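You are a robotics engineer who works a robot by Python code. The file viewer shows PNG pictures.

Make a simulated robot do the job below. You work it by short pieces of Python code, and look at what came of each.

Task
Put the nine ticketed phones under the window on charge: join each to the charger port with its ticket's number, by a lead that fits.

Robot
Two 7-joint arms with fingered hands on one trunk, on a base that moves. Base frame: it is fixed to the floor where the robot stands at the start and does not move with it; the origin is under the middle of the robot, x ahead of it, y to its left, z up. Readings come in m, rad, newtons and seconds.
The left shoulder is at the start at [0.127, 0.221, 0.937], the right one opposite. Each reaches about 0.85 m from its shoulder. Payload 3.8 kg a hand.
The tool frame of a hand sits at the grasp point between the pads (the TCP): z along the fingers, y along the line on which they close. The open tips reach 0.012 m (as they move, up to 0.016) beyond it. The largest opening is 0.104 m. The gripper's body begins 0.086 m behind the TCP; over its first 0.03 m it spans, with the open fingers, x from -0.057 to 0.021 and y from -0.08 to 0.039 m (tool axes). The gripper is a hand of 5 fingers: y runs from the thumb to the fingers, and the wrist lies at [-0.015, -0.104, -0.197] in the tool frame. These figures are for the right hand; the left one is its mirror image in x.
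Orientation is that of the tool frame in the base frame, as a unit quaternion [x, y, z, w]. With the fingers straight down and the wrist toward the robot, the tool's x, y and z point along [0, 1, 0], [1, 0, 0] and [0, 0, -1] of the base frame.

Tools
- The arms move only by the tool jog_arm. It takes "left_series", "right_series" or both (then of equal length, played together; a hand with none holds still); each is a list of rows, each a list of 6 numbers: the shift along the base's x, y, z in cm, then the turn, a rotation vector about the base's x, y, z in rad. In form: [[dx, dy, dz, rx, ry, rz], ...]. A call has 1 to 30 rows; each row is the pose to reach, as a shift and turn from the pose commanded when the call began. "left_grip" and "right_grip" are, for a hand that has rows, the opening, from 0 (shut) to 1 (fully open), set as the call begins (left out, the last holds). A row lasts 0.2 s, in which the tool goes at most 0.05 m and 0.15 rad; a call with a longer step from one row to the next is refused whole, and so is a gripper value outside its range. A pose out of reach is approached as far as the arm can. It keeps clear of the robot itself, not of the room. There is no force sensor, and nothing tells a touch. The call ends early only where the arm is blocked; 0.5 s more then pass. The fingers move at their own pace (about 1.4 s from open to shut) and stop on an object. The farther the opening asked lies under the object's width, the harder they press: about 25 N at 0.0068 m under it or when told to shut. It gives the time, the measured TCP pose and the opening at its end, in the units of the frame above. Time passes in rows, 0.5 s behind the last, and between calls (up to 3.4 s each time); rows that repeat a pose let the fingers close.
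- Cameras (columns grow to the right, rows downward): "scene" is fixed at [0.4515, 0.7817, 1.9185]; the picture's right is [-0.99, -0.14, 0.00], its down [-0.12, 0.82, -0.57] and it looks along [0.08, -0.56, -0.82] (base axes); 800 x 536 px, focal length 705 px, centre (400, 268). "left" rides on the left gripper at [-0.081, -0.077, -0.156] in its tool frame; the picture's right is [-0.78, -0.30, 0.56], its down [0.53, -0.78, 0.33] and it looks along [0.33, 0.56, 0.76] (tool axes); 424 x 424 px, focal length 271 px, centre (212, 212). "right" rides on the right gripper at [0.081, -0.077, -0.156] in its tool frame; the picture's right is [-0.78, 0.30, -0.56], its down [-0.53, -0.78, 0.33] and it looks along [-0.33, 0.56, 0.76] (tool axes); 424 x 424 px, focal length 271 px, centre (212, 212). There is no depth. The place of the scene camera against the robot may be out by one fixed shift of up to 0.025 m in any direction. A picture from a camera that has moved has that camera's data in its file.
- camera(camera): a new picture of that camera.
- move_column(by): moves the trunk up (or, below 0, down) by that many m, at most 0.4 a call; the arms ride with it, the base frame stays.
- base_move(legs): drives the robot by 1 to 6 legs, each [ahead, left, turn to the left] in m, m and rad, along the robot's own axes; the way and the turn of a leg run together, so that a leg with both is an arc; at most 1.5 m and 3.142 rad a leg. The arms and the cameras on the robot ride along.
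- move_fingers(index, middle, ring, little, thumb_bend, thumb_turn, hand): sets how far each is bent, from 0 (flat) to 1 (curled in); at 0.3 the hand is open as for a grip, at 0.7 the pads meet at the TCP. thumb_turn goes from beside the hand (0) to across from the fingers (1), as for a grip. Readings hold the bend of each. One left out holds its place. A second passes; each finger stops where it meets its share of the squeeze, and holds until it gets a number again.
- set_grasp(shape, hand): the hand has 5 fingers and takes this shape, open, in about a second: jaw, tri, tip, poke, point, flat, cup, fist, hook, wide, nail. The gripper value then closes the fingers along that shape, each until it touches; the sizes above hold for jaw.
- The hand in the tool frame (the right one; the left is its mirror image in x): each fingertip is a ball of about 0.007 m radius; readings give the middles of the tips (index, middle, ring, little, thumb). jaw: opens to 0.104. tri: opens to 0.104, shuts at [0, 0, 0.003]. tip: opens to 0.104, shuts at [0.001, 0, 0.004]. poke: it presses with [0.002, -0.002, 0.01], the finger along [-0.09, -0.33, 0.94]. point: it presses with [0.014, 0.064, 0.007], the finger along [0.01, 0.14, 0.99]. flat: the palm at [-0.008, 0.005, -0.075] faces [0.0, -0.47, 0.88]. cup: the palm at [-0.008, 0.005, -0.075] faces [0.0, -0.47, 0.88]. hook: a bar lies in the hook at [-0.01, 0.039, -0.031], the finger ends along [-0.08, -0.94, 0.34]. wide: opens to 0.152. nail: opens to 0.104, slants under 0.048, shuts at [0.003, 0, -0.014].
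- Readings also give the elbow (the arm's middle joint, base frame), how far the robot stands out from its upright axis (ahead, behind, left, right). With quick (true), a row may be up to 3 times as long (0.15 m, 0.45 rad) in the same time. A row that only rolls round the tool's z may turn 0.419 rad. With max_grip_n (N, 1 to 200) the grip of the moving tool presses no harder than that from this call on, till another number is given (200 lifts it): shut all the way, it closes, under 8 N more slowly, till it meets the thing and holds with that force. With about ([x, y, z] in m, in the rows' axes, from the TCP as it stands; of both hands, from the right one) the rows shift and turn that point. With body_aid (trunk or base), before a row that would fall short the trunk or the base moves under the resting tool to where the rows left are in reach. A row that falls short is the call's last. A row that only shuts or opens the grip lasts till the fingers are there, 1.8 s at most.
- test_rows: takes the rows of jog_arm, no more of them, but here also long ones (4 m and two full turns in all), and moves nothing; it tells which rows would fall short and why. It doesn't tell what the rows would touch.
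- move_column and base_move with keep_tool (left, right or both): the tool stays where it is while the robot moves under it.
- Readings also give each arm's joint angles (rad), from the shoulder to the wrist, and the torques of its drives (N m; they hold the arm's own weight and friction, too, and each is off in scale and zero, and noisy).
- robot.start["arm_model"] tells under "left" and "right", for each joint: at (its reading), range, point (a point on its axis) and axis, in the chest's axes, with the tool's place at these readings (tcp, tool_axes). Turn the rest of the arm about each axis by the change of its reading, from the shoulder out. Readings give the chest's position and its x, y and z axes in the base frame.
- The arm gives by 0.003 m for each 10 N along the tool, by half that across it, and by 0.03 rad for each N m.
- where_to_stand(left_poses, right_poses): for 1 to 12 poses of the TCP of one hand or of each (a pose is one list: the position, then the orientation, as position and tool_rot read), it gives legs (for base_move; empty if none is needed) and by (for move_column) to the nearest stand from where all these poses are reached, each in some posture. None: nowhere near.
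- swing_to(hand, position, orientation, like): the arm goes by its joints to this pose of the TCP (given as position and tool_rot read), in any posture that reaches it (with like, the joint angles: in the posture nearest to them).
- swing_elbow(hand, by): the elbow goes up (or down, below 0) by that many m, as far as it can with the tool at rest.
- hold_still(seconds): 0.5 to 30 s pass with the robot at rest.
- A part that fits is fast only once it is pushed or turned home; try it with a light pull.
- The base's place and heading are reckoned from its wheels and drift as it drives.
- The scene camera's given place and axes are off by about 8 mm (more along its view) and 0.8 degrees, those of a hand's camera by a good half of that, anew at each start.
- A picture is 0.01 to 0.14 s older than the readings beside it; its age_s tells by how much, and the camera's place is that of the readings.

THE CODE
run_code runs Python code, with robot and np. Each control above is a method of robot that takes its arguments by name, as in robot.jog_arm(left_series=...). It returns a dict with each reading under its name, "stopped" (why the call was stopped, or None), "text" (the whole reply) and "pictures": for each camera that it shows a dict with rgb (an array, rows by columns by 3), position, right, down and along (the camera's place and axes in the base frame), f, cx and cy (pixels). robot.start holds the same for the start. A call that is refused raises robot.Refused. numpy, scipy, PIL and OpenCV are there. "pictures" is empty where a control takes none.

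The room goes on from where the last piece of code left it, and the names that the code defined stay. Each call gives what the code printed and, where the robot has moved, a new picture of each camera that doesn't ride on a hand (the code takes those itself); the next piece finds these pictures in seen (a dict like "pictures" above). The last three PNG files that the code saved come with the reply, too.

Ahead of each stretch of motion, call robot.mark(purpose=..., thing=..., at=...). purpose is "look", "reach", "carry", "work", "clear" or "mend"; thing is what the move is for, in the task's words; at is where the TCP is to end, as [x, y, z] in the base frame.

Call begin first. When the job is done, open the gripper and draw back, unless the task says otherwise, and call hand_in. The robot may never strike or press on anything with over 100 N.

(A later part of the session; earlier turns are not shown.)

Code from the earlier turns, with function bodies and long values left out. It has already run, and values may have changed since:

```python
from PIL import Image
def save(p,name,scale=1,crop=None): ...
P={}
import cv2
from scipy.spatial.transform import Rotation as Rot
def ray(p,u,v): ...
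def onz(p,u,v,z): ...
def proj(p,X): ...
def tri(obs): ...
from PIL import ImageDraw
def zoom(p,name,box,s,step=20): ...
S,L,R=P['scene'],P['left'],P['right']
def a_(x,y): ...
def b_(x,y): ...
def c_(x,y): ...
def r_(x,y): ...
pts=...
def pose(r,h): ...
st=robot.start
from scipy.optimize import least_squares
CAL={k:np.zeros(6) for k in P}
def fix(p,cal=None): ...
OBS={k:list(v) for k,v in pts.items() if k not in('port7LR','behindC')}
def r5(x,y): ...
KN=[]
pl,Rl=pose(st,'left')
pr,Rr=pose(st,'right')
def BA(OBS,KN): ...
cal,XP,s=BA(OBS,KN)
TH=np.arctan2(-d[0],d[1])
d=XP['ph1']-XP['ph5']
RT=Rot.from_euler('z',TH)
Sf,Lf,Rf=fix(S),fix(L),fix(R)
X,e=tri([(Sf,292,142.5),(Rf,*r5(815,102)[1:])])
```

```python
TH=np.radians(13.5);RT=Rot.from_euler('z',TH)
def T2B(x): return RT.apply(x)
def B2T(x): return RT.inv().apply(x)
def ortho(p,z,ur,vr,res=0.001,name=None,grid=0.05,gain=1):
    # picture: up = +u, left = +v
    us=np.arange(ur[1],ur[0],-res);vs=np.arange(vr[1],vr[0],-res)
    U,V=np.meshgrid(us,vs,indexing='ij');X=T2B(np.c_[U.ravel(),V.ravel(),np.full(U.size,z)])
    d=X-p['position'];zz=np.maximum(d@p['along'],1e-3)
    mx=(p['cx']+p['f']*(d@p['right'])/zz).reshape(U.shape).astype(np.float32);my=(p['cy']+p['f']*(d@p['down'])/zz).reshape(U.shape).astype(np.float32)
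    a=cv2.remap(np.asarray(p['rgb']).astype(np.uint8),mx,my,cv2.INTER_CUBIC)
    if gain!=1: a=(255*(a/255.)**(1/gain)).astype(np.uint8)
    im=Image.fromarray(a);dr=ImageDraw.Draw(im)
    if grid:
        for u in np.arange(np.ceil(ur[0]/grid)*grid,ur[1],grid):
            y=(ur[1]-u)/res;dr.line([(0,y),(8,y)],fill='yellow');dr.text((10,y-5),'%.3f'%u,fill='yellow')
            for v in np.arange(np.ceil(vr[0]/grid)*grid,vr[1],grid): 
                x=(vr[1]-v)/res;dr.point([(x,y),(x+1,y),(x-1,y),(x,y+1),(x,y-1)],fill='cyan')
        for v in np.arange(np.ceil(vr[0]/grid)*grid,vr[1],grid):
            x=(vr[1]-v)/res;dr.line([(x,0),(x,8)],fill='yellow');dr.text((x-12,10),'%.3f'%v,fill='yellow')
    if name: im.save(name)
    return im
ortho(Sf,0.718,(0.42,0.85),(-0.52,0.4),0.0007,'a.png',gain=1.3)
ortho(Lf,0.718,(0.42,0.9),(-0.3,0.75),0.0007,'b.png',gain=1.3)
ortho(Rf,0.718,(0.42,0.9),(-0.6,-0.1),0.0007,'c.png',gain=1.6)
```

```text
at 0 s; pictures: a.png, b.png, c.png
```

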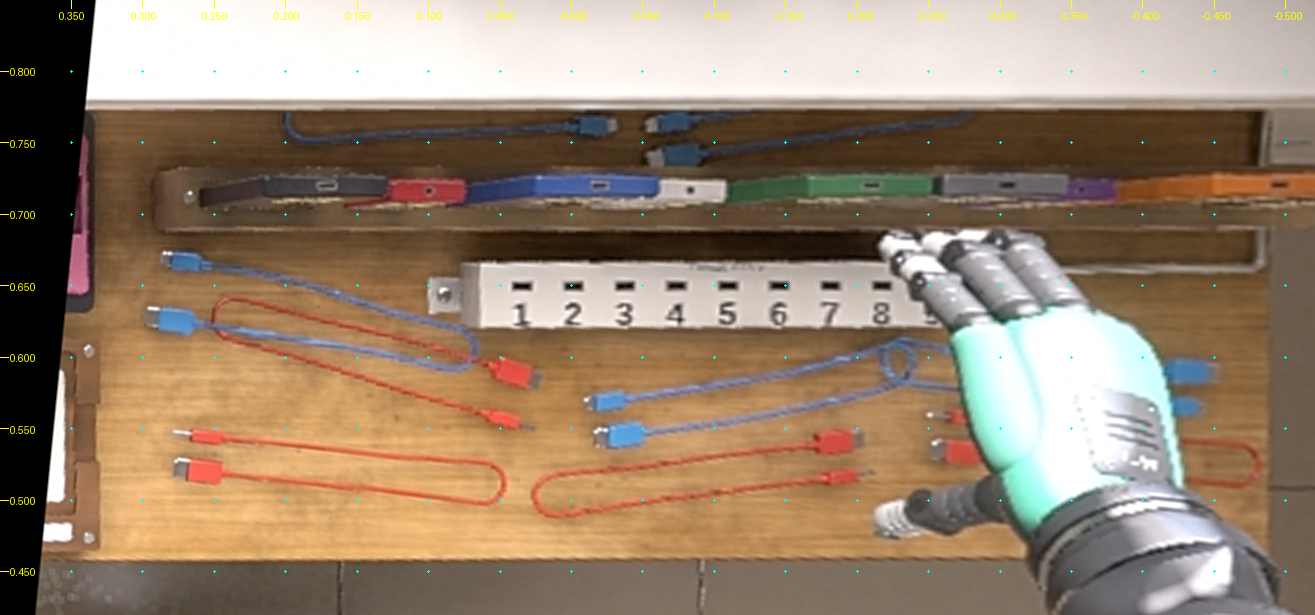

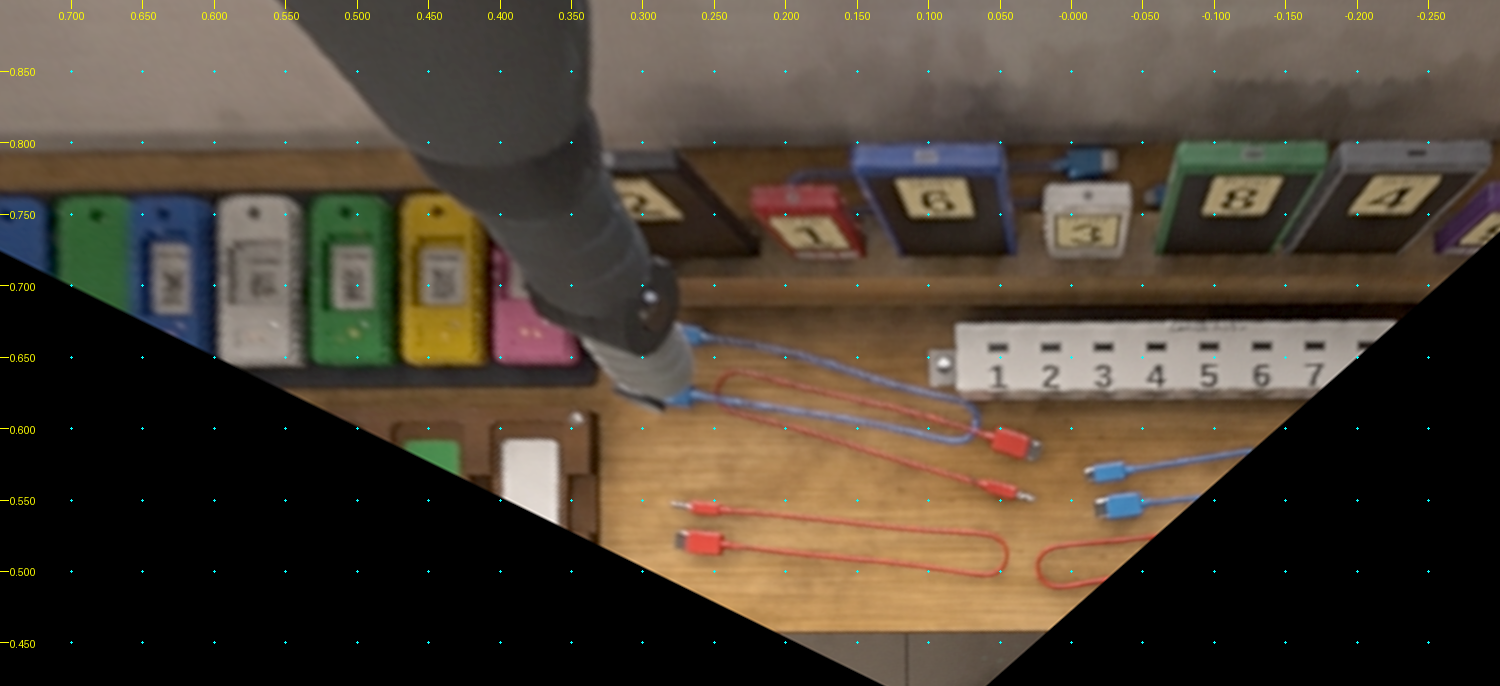

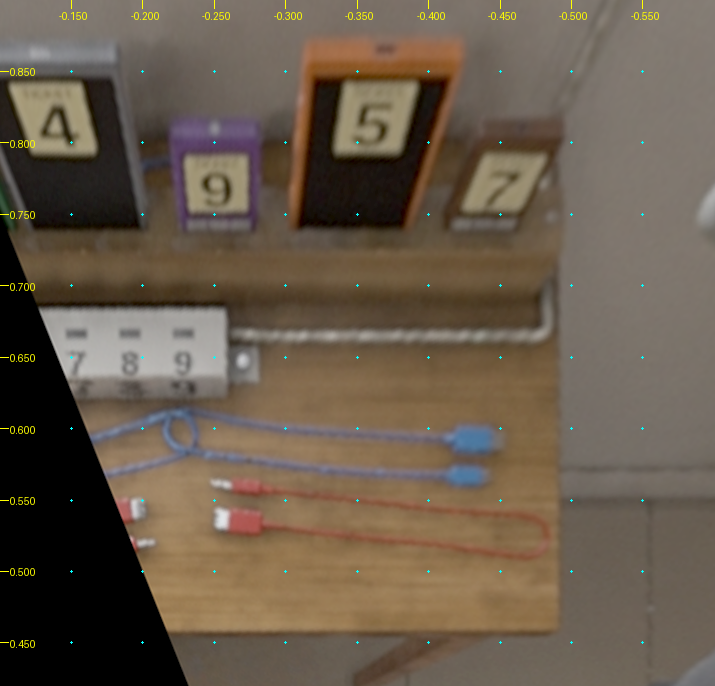

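```python
AM=robot.start['arm_model']
def rv(a,t): 
    K=np.array([[0,-a[2],a[1]],[a[2],0,-a[0]],[-a[1],a[0],0]]);return np.eye(3)+np.sin(t)*K+(1-np.cos(t))*K@K
for h in AM:
    m=AM[h];m['A']=np.array(m['axis'],float);m['A']/=np.linalg.norm(m['A'],axis=1)[:,None];m['P']=np.array(m['point'],float);m['lim']=np.array(m['range']);m['R0']=Rot.from_matrix(np.array(m['tool_axes']).T).as_matrix()
def chest_of(r): return np.array(r['chest position'],float),Rot.from_matrix(np.array(r['chest axes']).T).as_matrix()
def fk(h,q,ch):
    m=AM[h];Rm=ch[1].copy();t=ch[0].copy();pts=[];ax=[]
    for i in range(7):
        pts.append(Rm@m['P'][i]+t);ax.append(Rm@m['A'][i])
        Q=rv(m['A'][i],q[i]-m['at'][i]);t=t+Rm@(m['P'][i]-Q@m['P'][i]);Rm=Rm@Q
    return Rm@np.array(m['tcp'])+t,Rm@m['R0'],np.array(pts),np.array(ax)
def ik(h,p,Rt,ch,q0,it=80,center=0.0):
    q=np.array(q0,float);lim=AM[h]['lim'];Rt=Rt.as_matrix();mid=lim.mean(1);half=(lim[:,1]-lim[:,0])/2
    for k in range(it):
        x,Rm,pts,ax=fk(h,q,ch);e=np.r_[p-x,0.25*Rot.from_matrix(Rt@Rm.T).as_rotvec()]
        J=np.vstack([np.cross(ax,x-pts).T,0.25*ax.T])
        Jp=J.T@np.linalg.inv(J@J.T+1e-4*np.eye(6));dq=Jp@e
        if center and k<it-10:
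            s=(q-mid)/half;dq+=(np.eye(7)-np.linalg.pinv(J)@J)@(-center*s**5/half)
        elif np.linalg.norm(e)<1e-5: break
        n=np.abs(dq).max()
        if n>0.4:dq*=0.4/n
        q=np.clip(q+dq,lim[:,0],lim[:,1])
    return q,np.linalg.norm(e),np.minimum(q-lim[:,0],lim[:,1]-q).min(),pts
UP=np.array([0,0,1.]);UU=np.array([1.,0,0]);VV=np.array([0,1.,0])
def grip_rot(h,p,n,al):
    # table-frame tool rotation for a plug with axis p, top face n, lean al (deg)
    p=np.array(p,float);n=np.array(n,float);a=np.radians(al)
    z=p*np.sin(a)-n*np.cos(a);x=(p*np.cos(a)+n*np.sin(a))*(1 if h=='left' else -1)
    return Rot.from_matrix(np.array([x,np.cross(z,x),z]).T)
def chest_at(u,v,hd,dz=0):
    c,Rc=chest_of(robot.start);Rz=Rot.from_euler('z',np.radians(hd-13.5)).as_matrix()
    return Rz@c+np.array([u,v,dz]),Rz@Rc   # in the table frame
def chain(h,poses,ch,q0=None):
    q=np.array(q0 if q0 is not None else AM[h]['at']);x,Rm,_,_=fk(h,q,ch);Rp=Rot.from_matrix(Rm)
    for name,p,Rt in poses:
        p=np.array(p,float);w=(Rt*Rp.inv()).as_rotvec()
        for s in np.linspace(0,1,9)[1:]:
            q,e,mg,pts=ik(h,x+(p-x)*s,Rot.from_rotvec(w*s)*Rp,ch,q,25,0.3)
        print('  %-10s err %.4f margin %.2f'%(name,e,mg),np.round(q,2),'elbow',np.round(pts[3],2))
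        x,Rp=p,Rt
for base in[(0,0,0),(0,-0.15,0)]:
    ch=chest_at(*base);print(base)
    I=grip_rot('left',-UP,-UU,25);G=grip_rot('left',VV,UP,25)
    chain('left',[('pickL1',(0.52,0.256,0.72),G),('port1',(0.65,0.048,0.765),I),('ph1',(0.708,0.153,0.855),I),('ph2',(0.708,0.235,0.9),I),('pickM',(0.546,-0.036,0.72),G),('port6',(0.65,-0.126,0.765),I),('pickR',(0.535,-0.27,0.72),G),('port9',(0.65,-0.231,0.765),I),('ph9',(0.708,-0.255,0.855),I)],ch)
    I=grip_rot('right',-UP,-UU,25);G=grip_rot('right',-VV,UP,25)
    chain('right',[('pickR',(0.59,-0.43,0.72),G),('port5',(0.65,-0.092,0.765),I),('ph5',(0.708,-0.338,0.9),I),('pickM',(0.54,-0.185,0.72),G),('port7',(0.65,-0.16,0.765),I),('ph7',(0.708,-0.42,0.855),I),('pickL2',(0.59,0.04,0.72),G),('port3',(0.65,-0.022,0.765),I),('ph3',(0.708,-0.01,0.855),I)],ch)
```

```text
(0, 0, 0)
  pickL1     err 0.0117 margin 0.00 [ 1.68  1.65 -1.4   2.51  0.71 -1.55  1.03] elbow [0.25 0.47 0.94]
  port1      err 0.0000 margin 0.25 [ 0.71  0.03 -0.53  1.98 -1.08 -1.76  2.26] elbow [0.28 0.15 0.66]
  ph1        err 0.0000 margin 0.40 [ 0.86  0.   -0.16  2.05 -0.93 -1.6   1.9 ] elbow [0.32 0.15 0.69]
  ph2        err 0.0000 margin 0.38 [ 0.93  0.06  0.06  2.13 -0.77 -1.58  1.68] elbow [0.34 0.16 0.7 ]
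  pickM      err 0.0000 margin 0.00 [ 0.79 -0.24 -0.55  1.96 -0.84 -2.    0.16] elbow [0.27 0.07 0.68]
  port6      err 0.0000 margin 0.09 [ 1.02 -0.31 -0.73  1.38 -1.13 -1.89  2.51] elbow [0.31 0.04 0.72]
  pickR      err 0.0123 margin 0.00 [ 1.76 -0.4  -1.36  0.9   0.48 -1.95  1.18] elbow [ 0.39 -0.01  0.88]
  port9      err 0.0458 margin 0.00 [ 1.59 -0.4  -1.26  0.69 -0.24 -2.    3.  ] elbow [ 0.38 -0.01  0.84]
  ph9        err 0.8544 margin 0.00 [ 2.79 -0.4  -1.8   0.03  0.04  1.25  3.  ] elbow [0.31 0.01 1.13]
  pickR      err 0.0000 margin 0.48 [ 2.03  1.   -1.7   1.81 -2.3   1.16 -2.53] elbow [ 0.19 -0.51  0.94]
  port5      err 0.0000 margin 0.27 [ 2.23 -0.1  -2.08  1.57 -2.36  1.74  0.36] elbow [ 0.36 -0.26  0.99]
  ph5        err 0.0000 margin 0.32 [ 2.35  0.62 -1.91  1.71 -2.55  1.43 -0.15] elbow [ 0.27 -0.44  1.02]
  pickM      err 0.0000 margin 0.52 [ 2.26  0.44 -1.91  1.99 -2.19  1.48 -1.88] elbow [ 0.31 -0.41  1.  ]
  port7      err 0.0000 margin 0.32 [ 2.28  0.09 -2.14  1.73 -2.42  1.68  0.38] elbow [ 0.35 -0.31  1.  ]
  ph7        err 0.0000 margin 0.17 [ 2.22  0.79 -1.89  1.69 -2.7   1.27 -0.19] elbow [ 0.24 -0.48  0.98]
  pickL2     err 0.0000 margin 0.07 [ 2.15 -0.34 -1.82  1.2  -2.07  1.54 -1.94] elbow [ 0.36 -0.19  0.97]
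  port3      err 0.0000 margin 0.10 [ 2.16 -0.3  -2.02  1.35 -2.35  1.78  0.3 ] elbow [ 0.36 -0.2   0.97]
  ph3        err 0.0000 margin 0.04 [ 2.24 -0.36 -1.91  1.06 -2.34  1.69  0.03] elbow [ 0.35 -0.18  0.99]
(0, -0.15, 0)
  pickL1     err 0.0000 margin 0.13 [ 1.61  2.11 -1.4   2.38  0.81 -1.02  0.7 ] elbow [0.13 0.32 0.99]
  port1      err 0.0000 margin 0.05 [ 1.08  1.08 -0.94  2.26 -0.1  -1.96  2.92] elbow [0.34 0.25 0.82]
  ph1        err 0.0000 margin 0.36 [ 0.77  0.17  0.23  2.15 -0.58 -1.45  1.72] elbow [0.31 0.06 0.68]
  ph2        err 0.0000 margin 0.42 [ 0.91  0.23  0.45  2.09 -0.41 -1.43  1.49] elbow [0.34 0.08 0.7 ]
  pickM      err 0.0000 margin 0.08 [ 0.61 -0.08 -0.24  2.32 -0.7  -1.93 -0.13] elbow [ 0.25 -0.01  0.66]
  port6      err 0.0000 margin 0.28 [ 0.69 -0.12 -0.5   1.91 -1.2  -1.69  2.24] elbow [ 0.26 -0.04  0.67]
  pickR      err 0.0051 margin 0.00 [ 0.89 -0.38 -0.65  1.7  -0.86 -2.01  0.33] elbow [ 0.28 -0.12  0.71]
  port9      err 0.0000 margin 0.16 [ 0.9  -0.25 -0.67  1.57 -1.19 -1.83  2.41] elbow [ 0.3  -0.09  0.7 ]
  ph9        err 0.0000 margin 0.11 [ 1.28 -0.27 -0.64  1.32 -0.99 -1.9   2.37] elbow [ 0.37 -0.11  0.77]
  pickR      err 0.0000 margin 0.58 [ 2.14  0.66 -1.83  1.87 -2.29  1.36 -2.17] elbow [ 0.27 -0.61  0.97]
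  port5      err 0.0810 margin 0.00 [ 1.94 -0.4  -1.87  1.01 -2.59  1.85  0.12] elbow [ 0.35 -0.32  0.91]
  ph5        err 0.0000 margin 0.43 [ 2.43  0.19 -1.97  1.57 -2.33  1.58  0.03] elbow [ 0.33 -0.49  1.05]
  pickM      err 0.0000 margin 0.35 [ 2.28 -0.06 -1.89  1.67 -2.02  1.54 -1.75] elbow [ 0.36 -0.42  1.01]
  port7      err 0.0000 margin 0.07 [ 2.14 -0.33 -2.01  1.3  -2.36  1.79  0.28] elbow [ 0.36 -0.34  0.96]
  ph7        err 0.0000 margin 0.37 [ 2.36  0.41 -2.03  1.68 -2.5   1.49  0.05] elbow [ 0.31 -0.55  1.02]
  pickL2     err 0.1975 margin 0.00 [ 1.96 -0.4  -1.67  0.55 -2.29  1.61 -2.1 ] elbow [ 0.35 -0.32  0.93]
  port3      err 0.1718 margin 0.00 [ 1.81 -0.4  -1.79  0.66 -2.76  1.83  0.  ] elbow [ 0.35 -0.32  0.89]
  ph3        err 0.2097 margin 0.00 [ 2.06 -0.4  -1.75  0.45 -2.56  1.73 -0.14] elbow [ 0.35 -0.32  0.96]
at 0 s; pictures: none, as the robot has not moved
```

```python
qm=[2.42,0.97,-0.96,1.75,-1.62,2.0,-2.4]
for base in[(0,0,0),(0,0.0,13.5),(0,0.08,13.5),(0,-0.2,13.5)]:
    ch=chest_at(*base);print(base)
    I=grip_rot('left',-UP,-UU,25);G=grip_rot('left',VV,UP,25)
    chain('left',[('pickL1',(0.52,0.256,0.72),G),('port1',(0.65,0.048,0.765),I),('ph1',(0.708,0.153,0.855),I),('ph2',(0.708,0.235,0.9),I),('pickM',(0.546,-0.036,0.72),G),('port6',(0.65,-0.126,0.765),I),('pickR',(0.535,-0.27,0.72),G),('port9',(0.65,-0.231,0.765),I)][:6 if base[1]>=0 else 9],ch,qm)
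```

```text
(0, 0, 0)
  pickL1     err 0.0118 margin 0.00 [ 1.56  1.65 -1.27  2.51 -2.43  1.54 -2.1 ] elbow [0.25 0.47 0.94]
  port1      err 0.0000 margin 0.11 [ 2.39  0.39 -2.28  1.98 -2.22  1.9   0.63] elbow [0.45 0.21 1.02]
  ph1        err 0.0000 margin 0.15 [ 2.43  0.89 -2.09  2.05 -2.52  1.85  0.14] elbow [0.41 0.35 1.01]
  ph2        err 0.0000 margin 0.18 [ 2.26  1.23 -1.76  2.13 -2.68  1.81 -0.19] elbow [0.36 0.41 0.96]
  pickM      err 0.0000 margin 0.34 [ 2.37  0.37 -2.01  1.96 -1.94  1.67 -1.49] elbow [0.45 0.2  1.03]
  port6      err 0.0000 margin 0.11 [ 2.27 -0.15 -2.19  1.38 -2.01  1.89  0.52] elbow [0.43 0.05 1.  ]
(0, 0.0, 13.5)
  pickL1     err 0.0000 margin 0.15 [ 2.02  1.17 -1.71  2.36 -2.4   1.6  -2.07] elbow [0.27 0.48 0.94]
  port1      err 0.0000 margin 0.21 [ 2.34  0.05 -2.2   1.73 -2.2   1.8   0.53] elbow [0.41 0.21 1.02]
  ph1        err 0.0000 margin 0.30 [ 2.45  0.44 -2.11  1.8  -2.36  1.7   0.21] elbow [0.38 0.32 1.04]
  ph2        err 0.0000 margin 0.32 [ 2.41  0.76 -1.95  1.91 -2.51  1.69 -0.04] elbow [0.34 0.4  1.02]
  pickM      err 0.0000 margin 0.40 [ 2.32  0.03 -1.94  1.7  -1.93  1.61 -1.62] elbow [0.41 0.2  1.02]
  port6      err 0.0240 margin 0.00 [ 2.03 -0.4  -1.97  1.   -2.37  1.91  0.23] elbow [0.39 0.08 0.93]
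(0, 0.08, 13.5)
  pickL1     err 0.0000 margin 0.23 [ 2.22  0.84 -1.89  2.29 -2.27  1.66 -1.82] elbow [0.34 0.5  0.97]
  port1      err 0.0000 margin 0.17 [ 2.26 -0.18 -2.13  1.46 -2.15  1.84  0.46] elbow [0.4  0.22 1.  ]
  ph1        err 0.0000 margin 0.28 [ 2.45  0.17 -2.11  1.63 -2.21  1.72  0.26] elbow [0.4  0.33 1.05]
  ph2        err 0.0000 margin 0.28 [ 2.49  0.48 -2.04  1.8  -2.33  1.73  0.11] elbow [0.37 0.41 1.05]
  pickM      err 0.0000 margin 0.18 [ 2.24 -0.22 -1.88  1.39 -1.93  1.65 -1.68] elbow [0.4  0.21 0.99]
  port6      err 0.1322 margin 0.00 [ 1.85 -0.4  -1.86  0.47 -2.61  1.84  0.04] elbow [0.38 0.16 0.9 ]
(0, -0.2, 13.5)
  pickL1     err 0.0000 margin 0.31 [ 1.48  1.73 -1.19  2.2  -2.31  1.07 -2.55] elbow [0.12 0.31 0.96]
  port1      err 0.0000 margin 0.07 [ 2.13  0.86 -2.03  2.1  -2.79  1.77  0.19] elbow [0.34 0.22 0.95]
  ph1        err 0.0000 margin 0.10 [ 2.16  1.11 -1.79  1.95 -2.77  1.49 -0.2 ] elbow [0.28 0.27 0.96]
  ph2        err 0.0000 margin 0.13 [ 2.05  1.28 -1.53  1.89 -2.73  1.34 -0.44] elbow [0.24 0.29 0.94]
  pickM      err 0.0000 margin 0.33 [ 2.19  0.77 -1.87  2.18 -2.26  1.64 -1.85] elbow [0.35 0.2  0.97]
  port6      err 0.0000 margin 0.22 [ 2.35  0.13 -2.22  1.8  -2.23  1.79  0.54] elbow [0.41 0.03 1.02]
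  pickR      err 0.0000 margin 0.32 [ 2.31 -0.08 -1.92  1.61 -1.9   1.63 -1.6 ] elbow [ 0.41 -0.03  1.01]
  port9      err 0.0000 margin 0.17 [ 2.26 -0.17 -2.13  1.46 -2.15  1.84  0.46] elbow [ 0.4  -0.05  1.  ]
at 0 s; pictures: none, as the robot has not moved
```

```python
ch=chest_at(0,0,13.5)
G=grip_rot('left',VV,UP,25)
q1,e,mg,_=ik('left',np.array([0.52,0.24,0.86]),G,ch,[2.02,1.17,-1.71,2.36,-2.4,1.6,-2.07],60,0.3);print(q1,e,mg)
q0=np.array(robot.start['left_joint angles'])
for s in np.linspace(0,1,11):
    x,Rm,pts,_=fk('left',q0+(q1-q0)*s,ch);print(round(s,1),x,'wrist',pts[5],'cam',x+Rm@[-0.081,-0.077,-0.156])
ortho(Sf,0.722,(0.48,0.70),(0.0,0.32),0.0003,'a.png',0.02)
ortho(Lf,0.722,(0.48,0.70),(0.0,0.32),0.0003,'b.png',0.02)
import inspect
print([a for a in dir(robot) if not a.startswith('_')])
```

```text
[ 2.3797  1.0858 -1.5955  2.2878 -1.998   1.7658 -2.1951] 7.467257177791275e-09 0.22546353070424452
0.0 [0.5601 0.204  1.1414] wrist [0.4557 0.219  1.3387] cam [0.4833 0.123  1.2976]
0.1 [0.6402 0.2251 1.1873] wrist [0.4576 0.2092 1.3155] cam [0.4972 0.1228 1.2642]
0.2 [0.6787 0.2364 1.2651] wrist [0.4594 0.2002 1.2899] cam [0.5192 0.1371 1.2259]
0.3 [0.6681 0.2099 1.3437] wrist [0.4606 0.1923 1.2622] cam [0.5463 0.1651 1.2024]
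0.4 [0.6204 0.1391 1.3822] wrist [0.4607 0.1856 1.2327] cam [0.5652 0.1914 1.206 ]
0.5 [0.5606 0.0463 1.3496] wrist [0.4592 0.1802 1.2019] cam [0.5633 0.194  1.2272]
0.6 [ 0.5144 -0.0268  1.2442] wrist [0.4557 0.176  1.1702] cam [0.5392 0.1634 1.2375]
0.7 [ 0.4963 -0.042   1.0975] wrist [0.4499 0.1731 1.1381] cam [0.5039 0.1133 1.21  ]
0.8 [0.5039 0.0135 0.9603] wrist [0.4413 0.1712 1.1061] cam [0.4724 0.0734 1.1399]
0.9 [0.5197 0.1205 0.8762] wrist [0.4299 0.1703 1.075 ] cam [0.4533 0.0682 1.0485]
1.0 [0.52 0.24 0.86] wrist [0.4156 0.1702 1.0451] cam [0.443  0.1007 0.9672]
['Refused', 'start']
at 0 s; pictures: a.png, b.png
```

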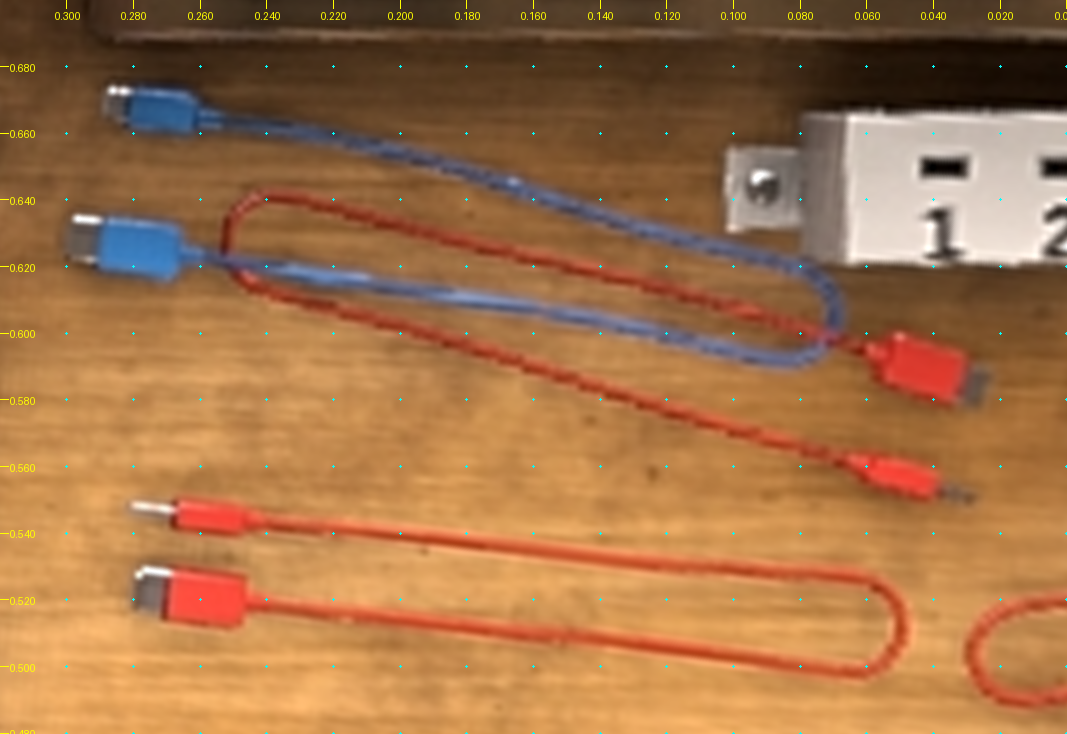

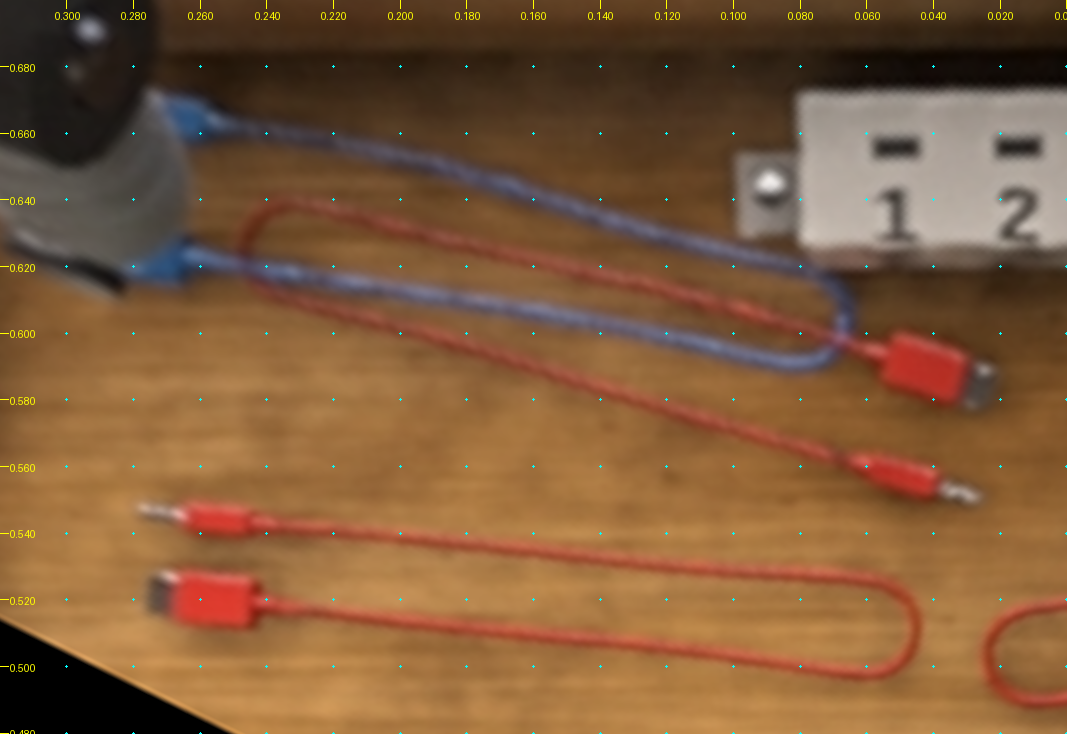

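```python
LAST={}
def upd(r):
    LAST.clear();LAST.update(r)
    if r.get('stopped'): print('STOPPED:',r['stopped'])
    return r
def brief(h=None):
    for hh in ([h] if h else ['left','right']):
        p,Rr=pose(LAST,hh);print(hh,'T',B2T(p),'gap',LAST[hh+'_finger_gap'],'q',np.round(LAST[hh+'_joint angles'],2))
def cam(c):
    r=robot.camera(camera=c);p=r['pictures'][c];p['cam']=c
    if c!='scene': p['pose']=pose(r,c);p['tips']=np.array(r[c+'_fingertips'])
    return p
robot.mark(purpose='reach',thing='first red lead, charger plug',at=list(T2B([0.52,0.24,0.86])))
r=upd(robot.base_move(legs=[[0,0,float(TH)]]))
r=upd(robot.set_grasp(shape='nail',hand='left'))
print(r['text'])
L1=cam('left');R1=cam('right');S1=cam('scene')
save(L1,'l.png',2);save(R1,'r.png',2)
```

```text
clock: 2.2
left_position: [0.5002, 0.3261, 1.1407]
left_tool_rot: [0.622, 0.783, -0.001, -0.001]
left_finger_gap: 0.1035
left_shape: nail
left_bend: [0.31, 0.9, 0.92, 0.92, 0.3, 0.97]
left_fingertips: [[-0.0006, 0.058, 0.0039], [0.009, -0.0021, -0.0428], [0.0248, -0.0067, -0.0502], [0.0375, -0.0079, -0.0546], [0.0, -0.0593, 0.002]]
left_joint angles: [2.536, 0.648, -1.033, 1.365, 1.374, -2.011, 0.651]
left_joint torques: [12.19, -2.16, 5.89, -1.58, -0.54, 0.75, -0.02]
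left_elbow: [0.2365, 0.4415, 1.077]
right_position: [0.5479, -0.1369, 1.0853]
right_tool_rot: [0.622, 0.783, 0.0, 0.0]
right_finger_gap: 0.1036
right_shape: jaw
right_bend: [0.3, 0.3, 0.3, 0.3, 0.3, 0.97]
right_fingertips: [[0.0062, 0.0583, 0.0029], [-0.0114, 0.0593, 0.0046], [-0.0275, 0.0588, -0.0005], [-0.0437, 0.0576, -0.019], [0.0003, -0.0594, 0.002]]
right_joint angles: [2.423, 0.972, -0.962, 1.754, -1.623, 2.011, -2.409]
right_joint torques: [9.23, -4.0, 5.07, -0.74, -0.32, -0.46, 0.03]
right_elbow: [0.3813, -0.3703, 1.0272]
trunk travel left (down, up): [-0.05, 0.406]
robot x, y, heading: [-0.0018, -0.0003, 0.231]
stands out: [0.628, 0.342, 0.455, 0.526]
chest position: [0.0888, 0.021, 0.9532]
chest axes: [[0.886, 0.2061, -0.4153], [-0.2266, 0.974, 0.0001], [0.4045, 0.094, 0.9097]]
Traceback (most recent call last):
  File "code10", line 18, in <module>
    L1=cam('left');R1=cam('right');S1=cam('scene')
  File "code10", line 12, in cam
    if c!='scene': p['pose']=pose(r,c);p['tips']=np.array(r[c+'_fingertips'])
                             ~~~~^^^^^
  File "code4", line 2, in pose
    def pose(r,h): return np.array(r[h+'_position'],float),Rot.from_quat(r[h+'_tool_rot'])
                                   ~^^^^^^^^^^^^^^^
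KeyError: 'left_position'
at 2 s; pictures: scene
```

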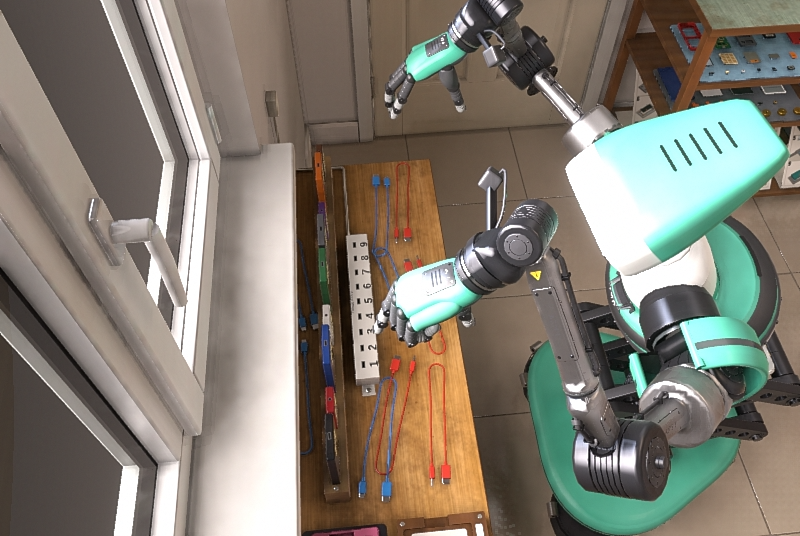

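```python
def cam(c,n=1):
    ps=[robot.camera(camera=c)['pictures'][c] for i in range(n)]
    p=ps[-1];p['cam']=c
    if n>1: p['rgb']=np.mean([np.asarray(q['rgb'],float) for q in ps],0)
    if c!='scene': p['pose']=pose(LAST,c);p['tips']=np.array(LAST[c+'_fingertips'])
    return p
r=robot.camera(camera='left');print(r.keys(),r['text'])
a=np.asarray(r['pictures']['left']['rgb'],float);b=np.asarray(robot.camera(camera='left')['pictures']['left']['rgb'],float);print('noise',np.std(a-b))
L1=cam('left',4);R1=cam('right',4);S1=cam('scene',4)
save(L1,'l.png',2);save(R1,'r.png',2);zoom(S1,'s.png',(360,150,580,360),4)
```

```text
dict_keys(['stopped', 'text', 'taken', 'pictures']) taken
noise 3.6502085929664454
at 2 s; pictures: l.png, r.png, s.png
```

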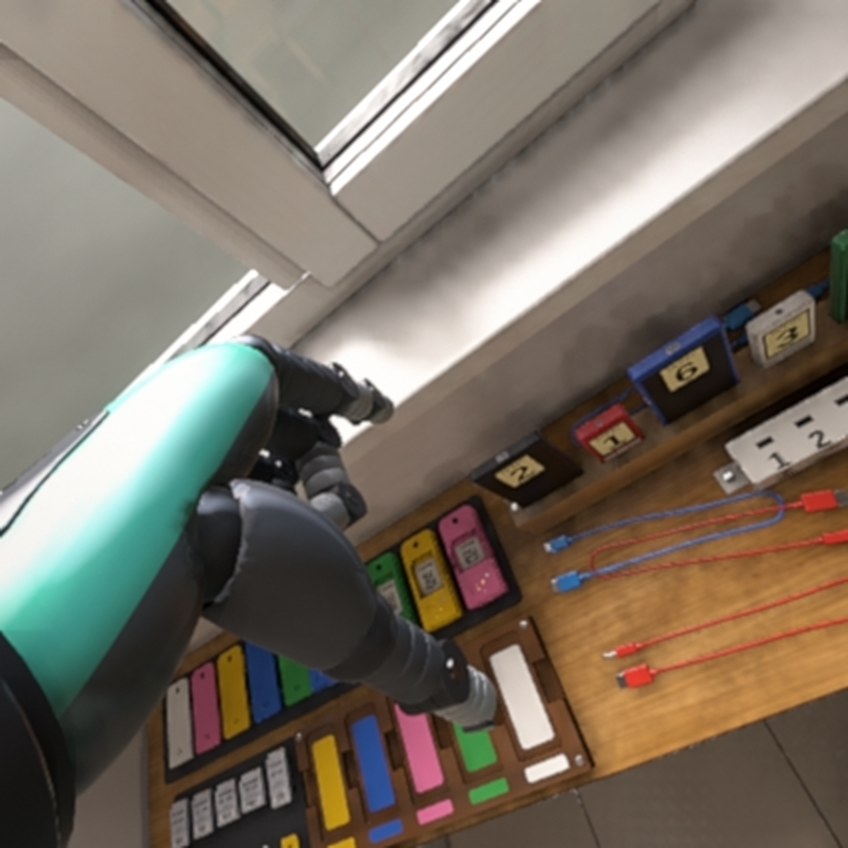

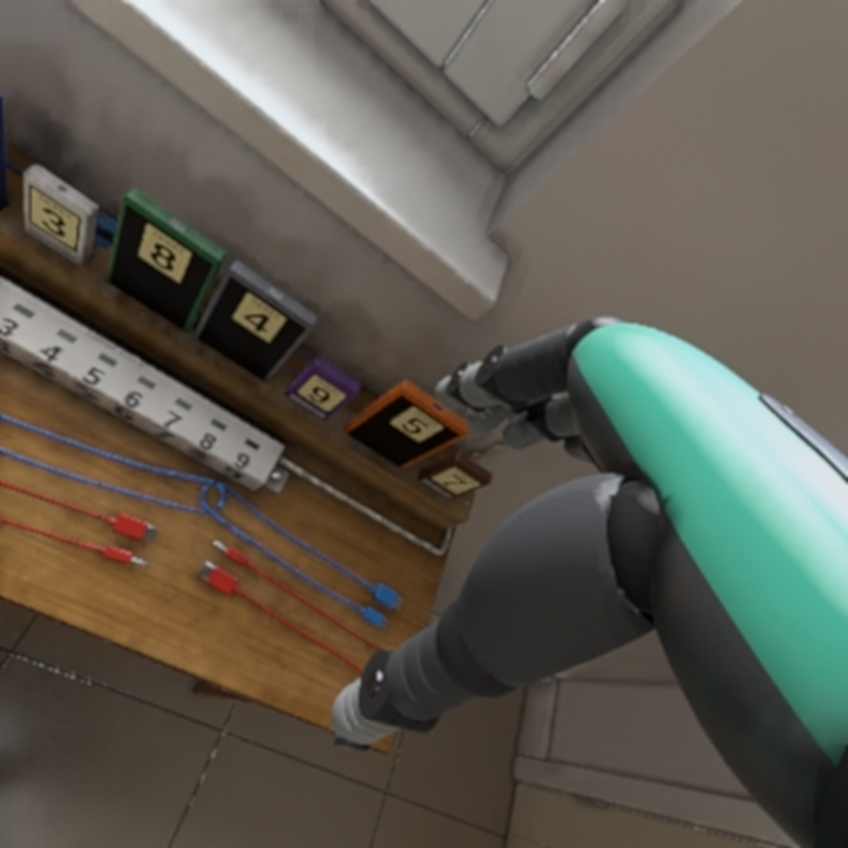

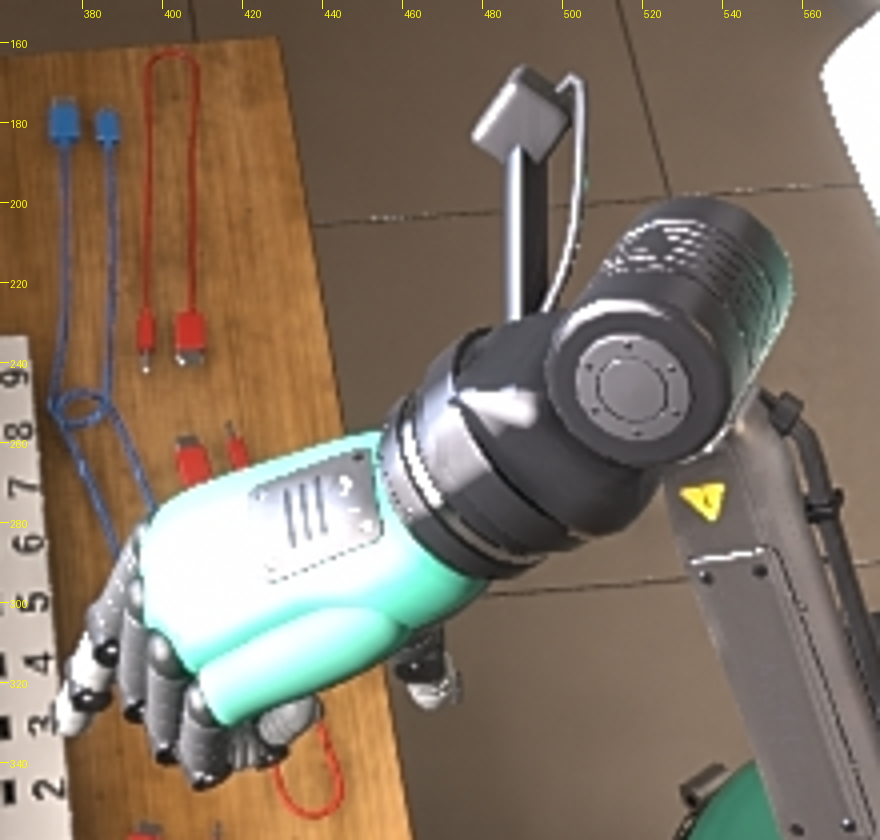

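```python
def chT(r=None):
    c,Rc=chest_of(r or LAST);Mi=RT.inv().as_matrix();return Mi@c,Mi@Rc
def dirv(deg): return np.array([np.sin(np.radians(deg)),np.cos(np.radians(deg)),0])  # 0 = +v, 90 = +u
G=grip_rot('left',dirv(4),UP,25)
tgt=np.array([0.52,0.24,0.85])
q1,e,mg,_=ik('left',tgt,G,chT(),[2.38,1.09,-1.6,2.29,-2.0,1.77,-2.2],60,0.3);print(q1,e,mg)
try:
    r=upd(robot.swing_to(hand='left',position=list(T2B(tgt)),orientation=list((RT*G).as_quat()),like=list(q1)));brief()
    print(r['text'])
except robot.Refused as ex: print('refused',ex)
```

```text
[ 2.3255  1.137  -1.5626  2.3269 -2.029   1.7218 -2.2535] 1.3780389522200512e-09 0.18633310907017853
left T [0.5207 0.2399 0.8484] gap 0.104 q [ 2.26  1.13 -1.51  2.32 -2.05  1.74 -2.26]
right T [ 0.5009 -0.2609  1.0853] gap 0.1036 q [ 2.42  0.97 -0.96  1.76 -1.62  2.01 -2.41]
clock: 8.1
left_position: [0.4503, 0.3548, 0.8484]
left_tool_rot: [0.63, 0.745, 0.142, -0.164]
left_finger_gap: 0.104
left_shape: nail
left_bend: [0.3, 0.93, 0.95, 0.96, 0.3, 0.97]
left_fingertips: [[-0.0004, 0.0586, 0.0015], [0.0088, -0.0039, -0.0473], [0.0256, -0.0067, -0.0547], [0.0363, -0.0079, -0.0618], [-0.0002, -0.06, 0.0022]]
left_joint angles: [2.265, 1.133, -1.506, 2.323, -2.047, 1.74, -2.264]
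left_joint torques: [9.14, -0.91, 7.29, -2.16, -1.06, -0.09, -0.03]
left_elbow: [0.1567, 0.5239, 0.9787]
right_position: [0.548, -0.1368, 1.0853]
right_tool_rot: [0.622, 0.783, 0.0, 0.0]
right_finger_gap: 0.1036
right_shape: jaw
right_bend: [0.3, 0.3, 0.3, 0.3, 0.3, 0.97]
right_fingertips: [[0.0062, 0.0583, 0.0029], [-0.0114, 0.0593, 0.0046], [-0.0275, 0.0588, -0.0005], [-0.0437, 0.0576, -0.019], [0.0003, -0.0594, 0.002]]
right_joint angles: [2.419, 0.974, -0.962, 1.758, -1.623, 2.009, -2.409]
right_joint torques: [9.23, -3.98, 5.02, -0.72, -0.3, -0.48, 0.01]
right_elbow: [0.3808, -0.3726, 1.0269]
trunk travel left (down, up): [-0.05, 0.406]
robot x, y, heading: [-0.0018, -0.0003, 0.231]
stands out: [0.587, 0.342, 0.536, 0.526]
chest position: [0.088, 0.0205, 0.9544]
chest axes: [[0.8866, 0.2063, -0.414], [-0.2266, 0.974, 0.0001], [0.4032, 0.0938, 0.9103]]
at 8 s; pictures: scene
```

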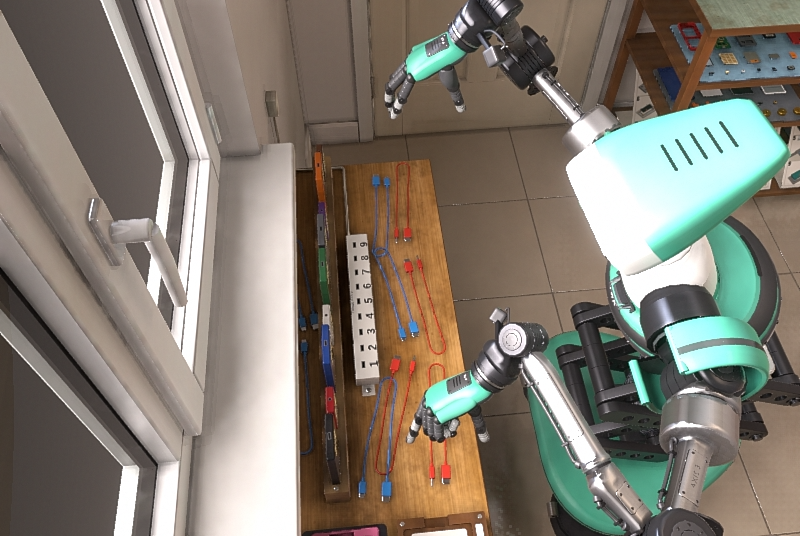

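```python
L2=cam('left',6);S2=cam('scene',6)
zoom(L2,'l.png',(0,0,424,424),3)
ortho(fix(L2),0.722,(0.46,0.70),(0.0,0.34),0.0003,'b.png',0.02)
```

```text
at 8 s; pictures: l.png, b.png
```

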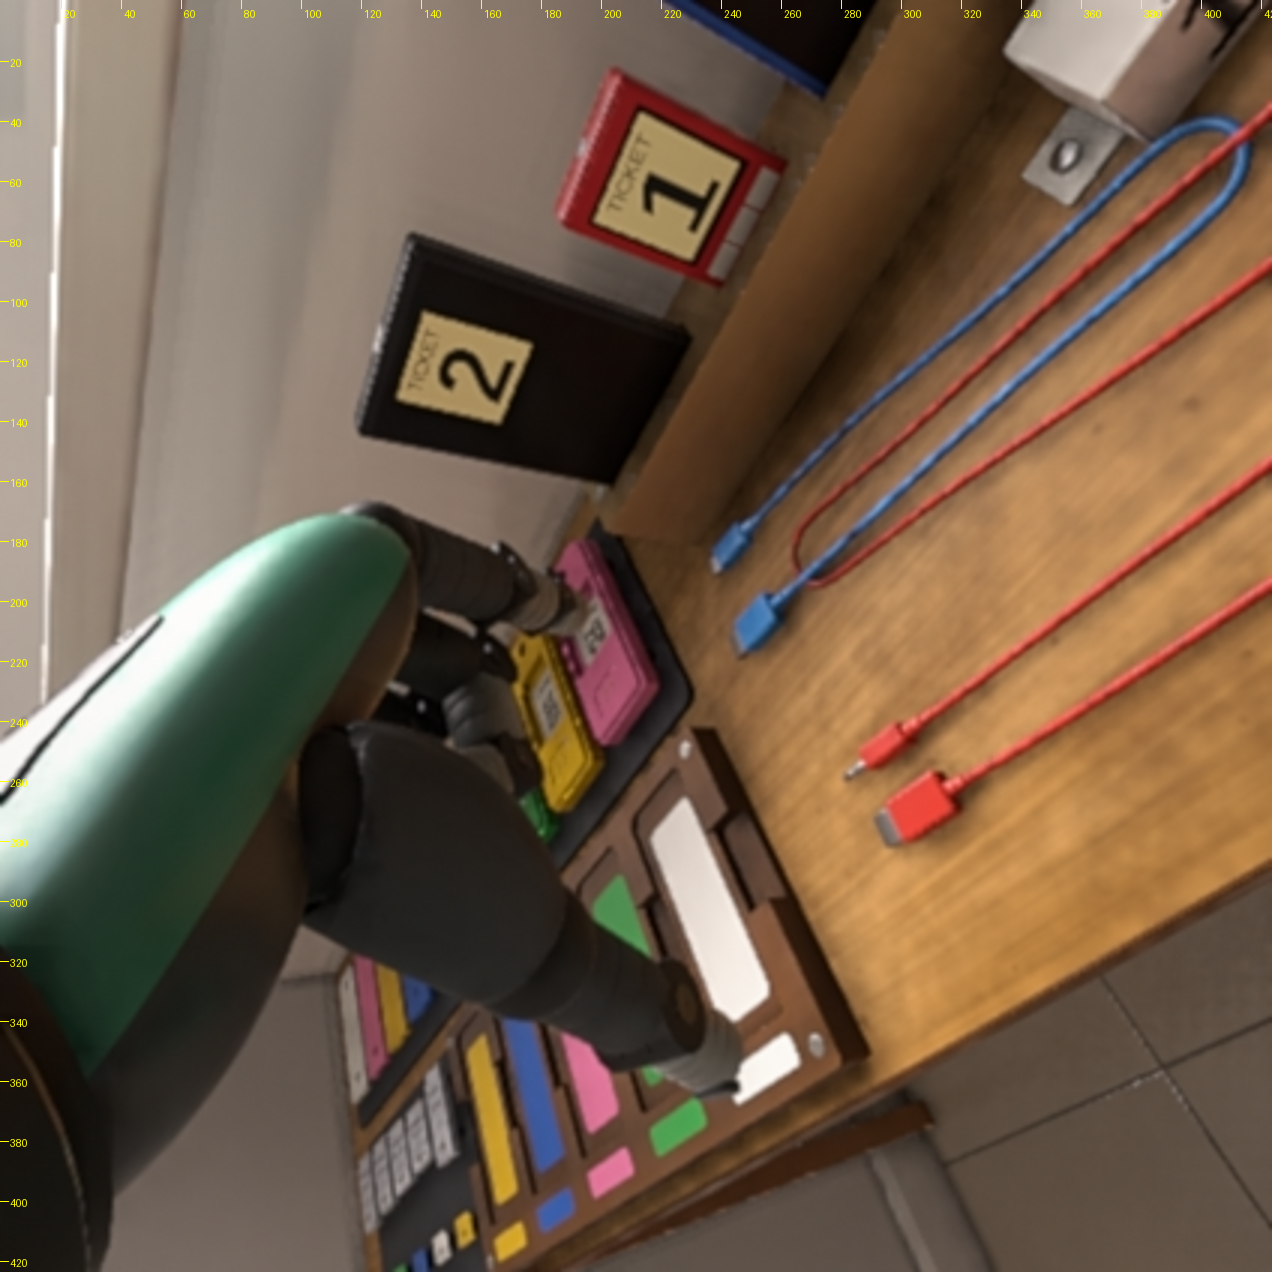

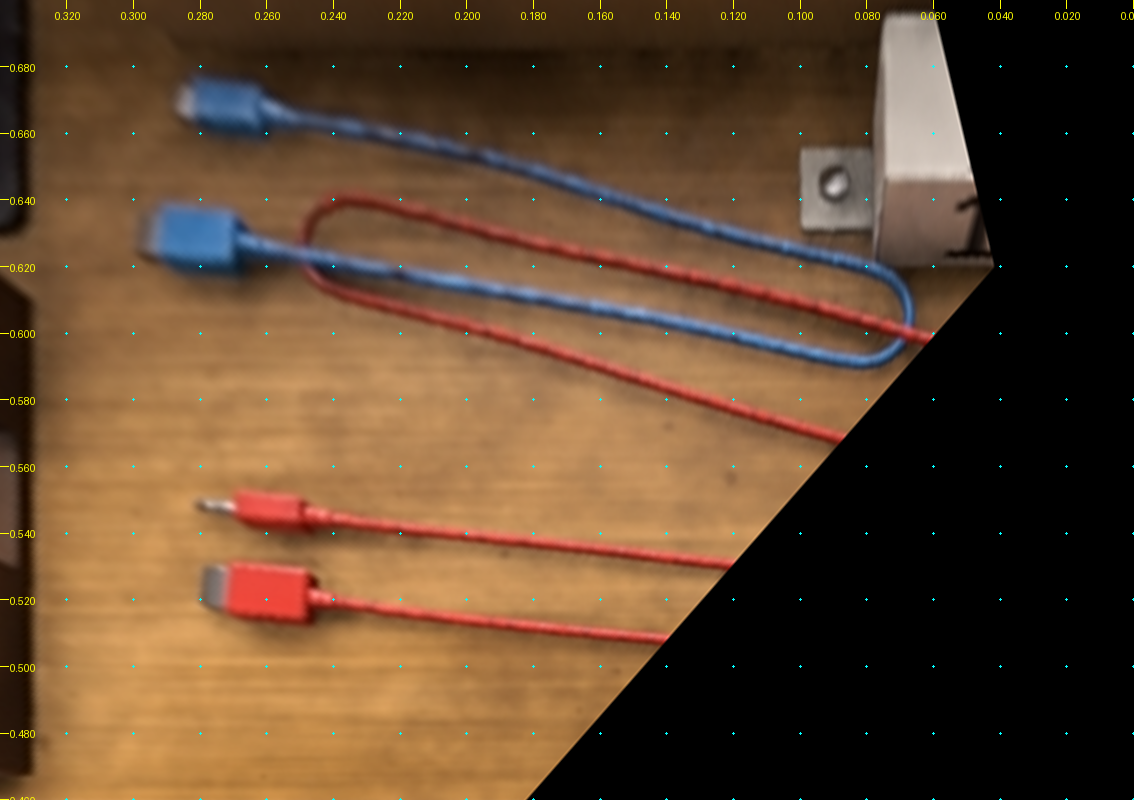

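```python
EP={0:np.zeros(3),1:np.zeros(3)};CUR=1
for p in (S,L,R,S1,S2): p['ep']=0
for p in (L1,R1,L2): p['ep']=1
def B2W(ep,EPs=None):
    e=(EPs or EP)[ep];return Rot.from_euler('z',e[2]-TH).as_matrix(),np.array([e[0],e[1],0])
def W(p,cal=None,EPs=None):
    # picture with corrected camera data in the table frame
    q=fix(p,cal);M,t=B2W(p['ep'],EPs)
    q['position']=M@q['position']+t
    for k in('right','down','along'): q[k]=M@q[k]
    return q
def cam(c,n=6):
    ps=[robot.camera(camera=c)['pictures'][c] for i in range(n)]
    p=ps[-1];p['cam']=c;p['ep']=0 if c=='scene' else CUR
    p['rgb']=np.mean([np.asarray(q['rgb'],np.float32) for q in ps],0)
    if c!='scene': p['pose']=pose(LAST,c);p['tips']=np.array(LAST[c+'_fingertips'])
    return p
def warp(p,o,e1,e2,w,h,res):
    # plane view: e1 to the right, e2 up, centred on o
    q=W(p);a=(np.arange(int(round(w/res)))+.5)*res-w/2;b=h/2-(np.arange(int(round(h/res)))+.5)*res
    A,B=np.meshgrid(a,b);X=np.array(o)+A[...,None]*np.array(e1)+B[...,None]*np.array(e2)
    d=X-q['position'];z=np.maximum(d@q['along'],1e-3)
    mx=(q['cx']+q['f']*(d@q['right'])/z).astype(np.float32);my=(q['cy']+q['f']*(d@q['down'])/z).astype(np.float32)
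    return np.clip(cv2.remap(np.asarray(p['rgb'],np.float32),mx,my,cv2.INTER_CUBIC),0,255)
def inside(p,X,m=6):
    q=W(p);uv=proj(q,X);return (np.array(X)-q['position'])@q['along']>0 and m<uv[0]<p['rgb'].shape[1]-m and m<uv[1]<p['rgb'].shape[0]-m
def blob(p,X,w=0.02,h=0.012,dark=True):
    res=0.0002;X=np.array(X,float)
    for it in range(3):
        g=warp(p,X,-VV,UU,w,h,res).mean(2);bg=np.median(np.r_[g[0],g[-1],g[:,0],g[:,-1]])
        d=(bg-g) if dark else (g-bg);d=np.clip((d/d.max()-0.3)/0.3,0,1)
        yy,xx=np.mgrid[:g.shape[0],:g.shape[1]]
        X=X-VV*(((d*xx).sum()/d.sum()+.5)*res-w/2)+UU*(h/2-((d*yy).sum()/d.sum()+.5)*res)
    return X,proj(W(p),X)
PORT={k:np.array([0.6495,0.0484-0.035*(k-1),0.747]) for k in range(1,10)}
PHV=dict(zip([2,1,6,3,8,4,9,5,7],0.2355-0.0818*np.arange(9)))
PH={k:np.array([0.708,v,0.884 if k in(2,6,8,4,5) else 0.838]) for k,v in PHV.items()}
def sheet(rows,pics,name,w=0.03,res=0.00025,gain=1.3):
    n=int(round(w/res));im=Image.new('RGB',(len(rows)*(n+2),len(pics)*(n+2)))
    for j,p in enumerate(pics):
        for i,(k,X) in enumerate(rows):
            if not inside(p,X): continue
            a=Image.fromarray((255*(warp(p,X,-VV,UU,w,w,res)/255)**(1/gain)).astype(np.uint8));d=ImageDraw.Draw(a)
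            for s in(-1,1): d.line([(n/2+s*n*.35,n/2),(n/2+s*n*.5,n/2)],fill='cyan');d.line([(n/2,n/2+s*n*.35),(n/2,n/2+s*n*.5)],fill='cyan')
            d.point((n/2,n/2),fill='cyan');d.text((2,2),str(k),fill='yellow');im.paste(a,(i*(n+2),j*(n+2)))
    im.save(name)
sheet(list(PORT.items()),[S2,L,R,L1,R1],'a.png')
sheet(list(PH.items()),[S2,L,R,L1,R1,L2],'b.png')
```

```text
at 8 s; pictures: a.png, b.png
```

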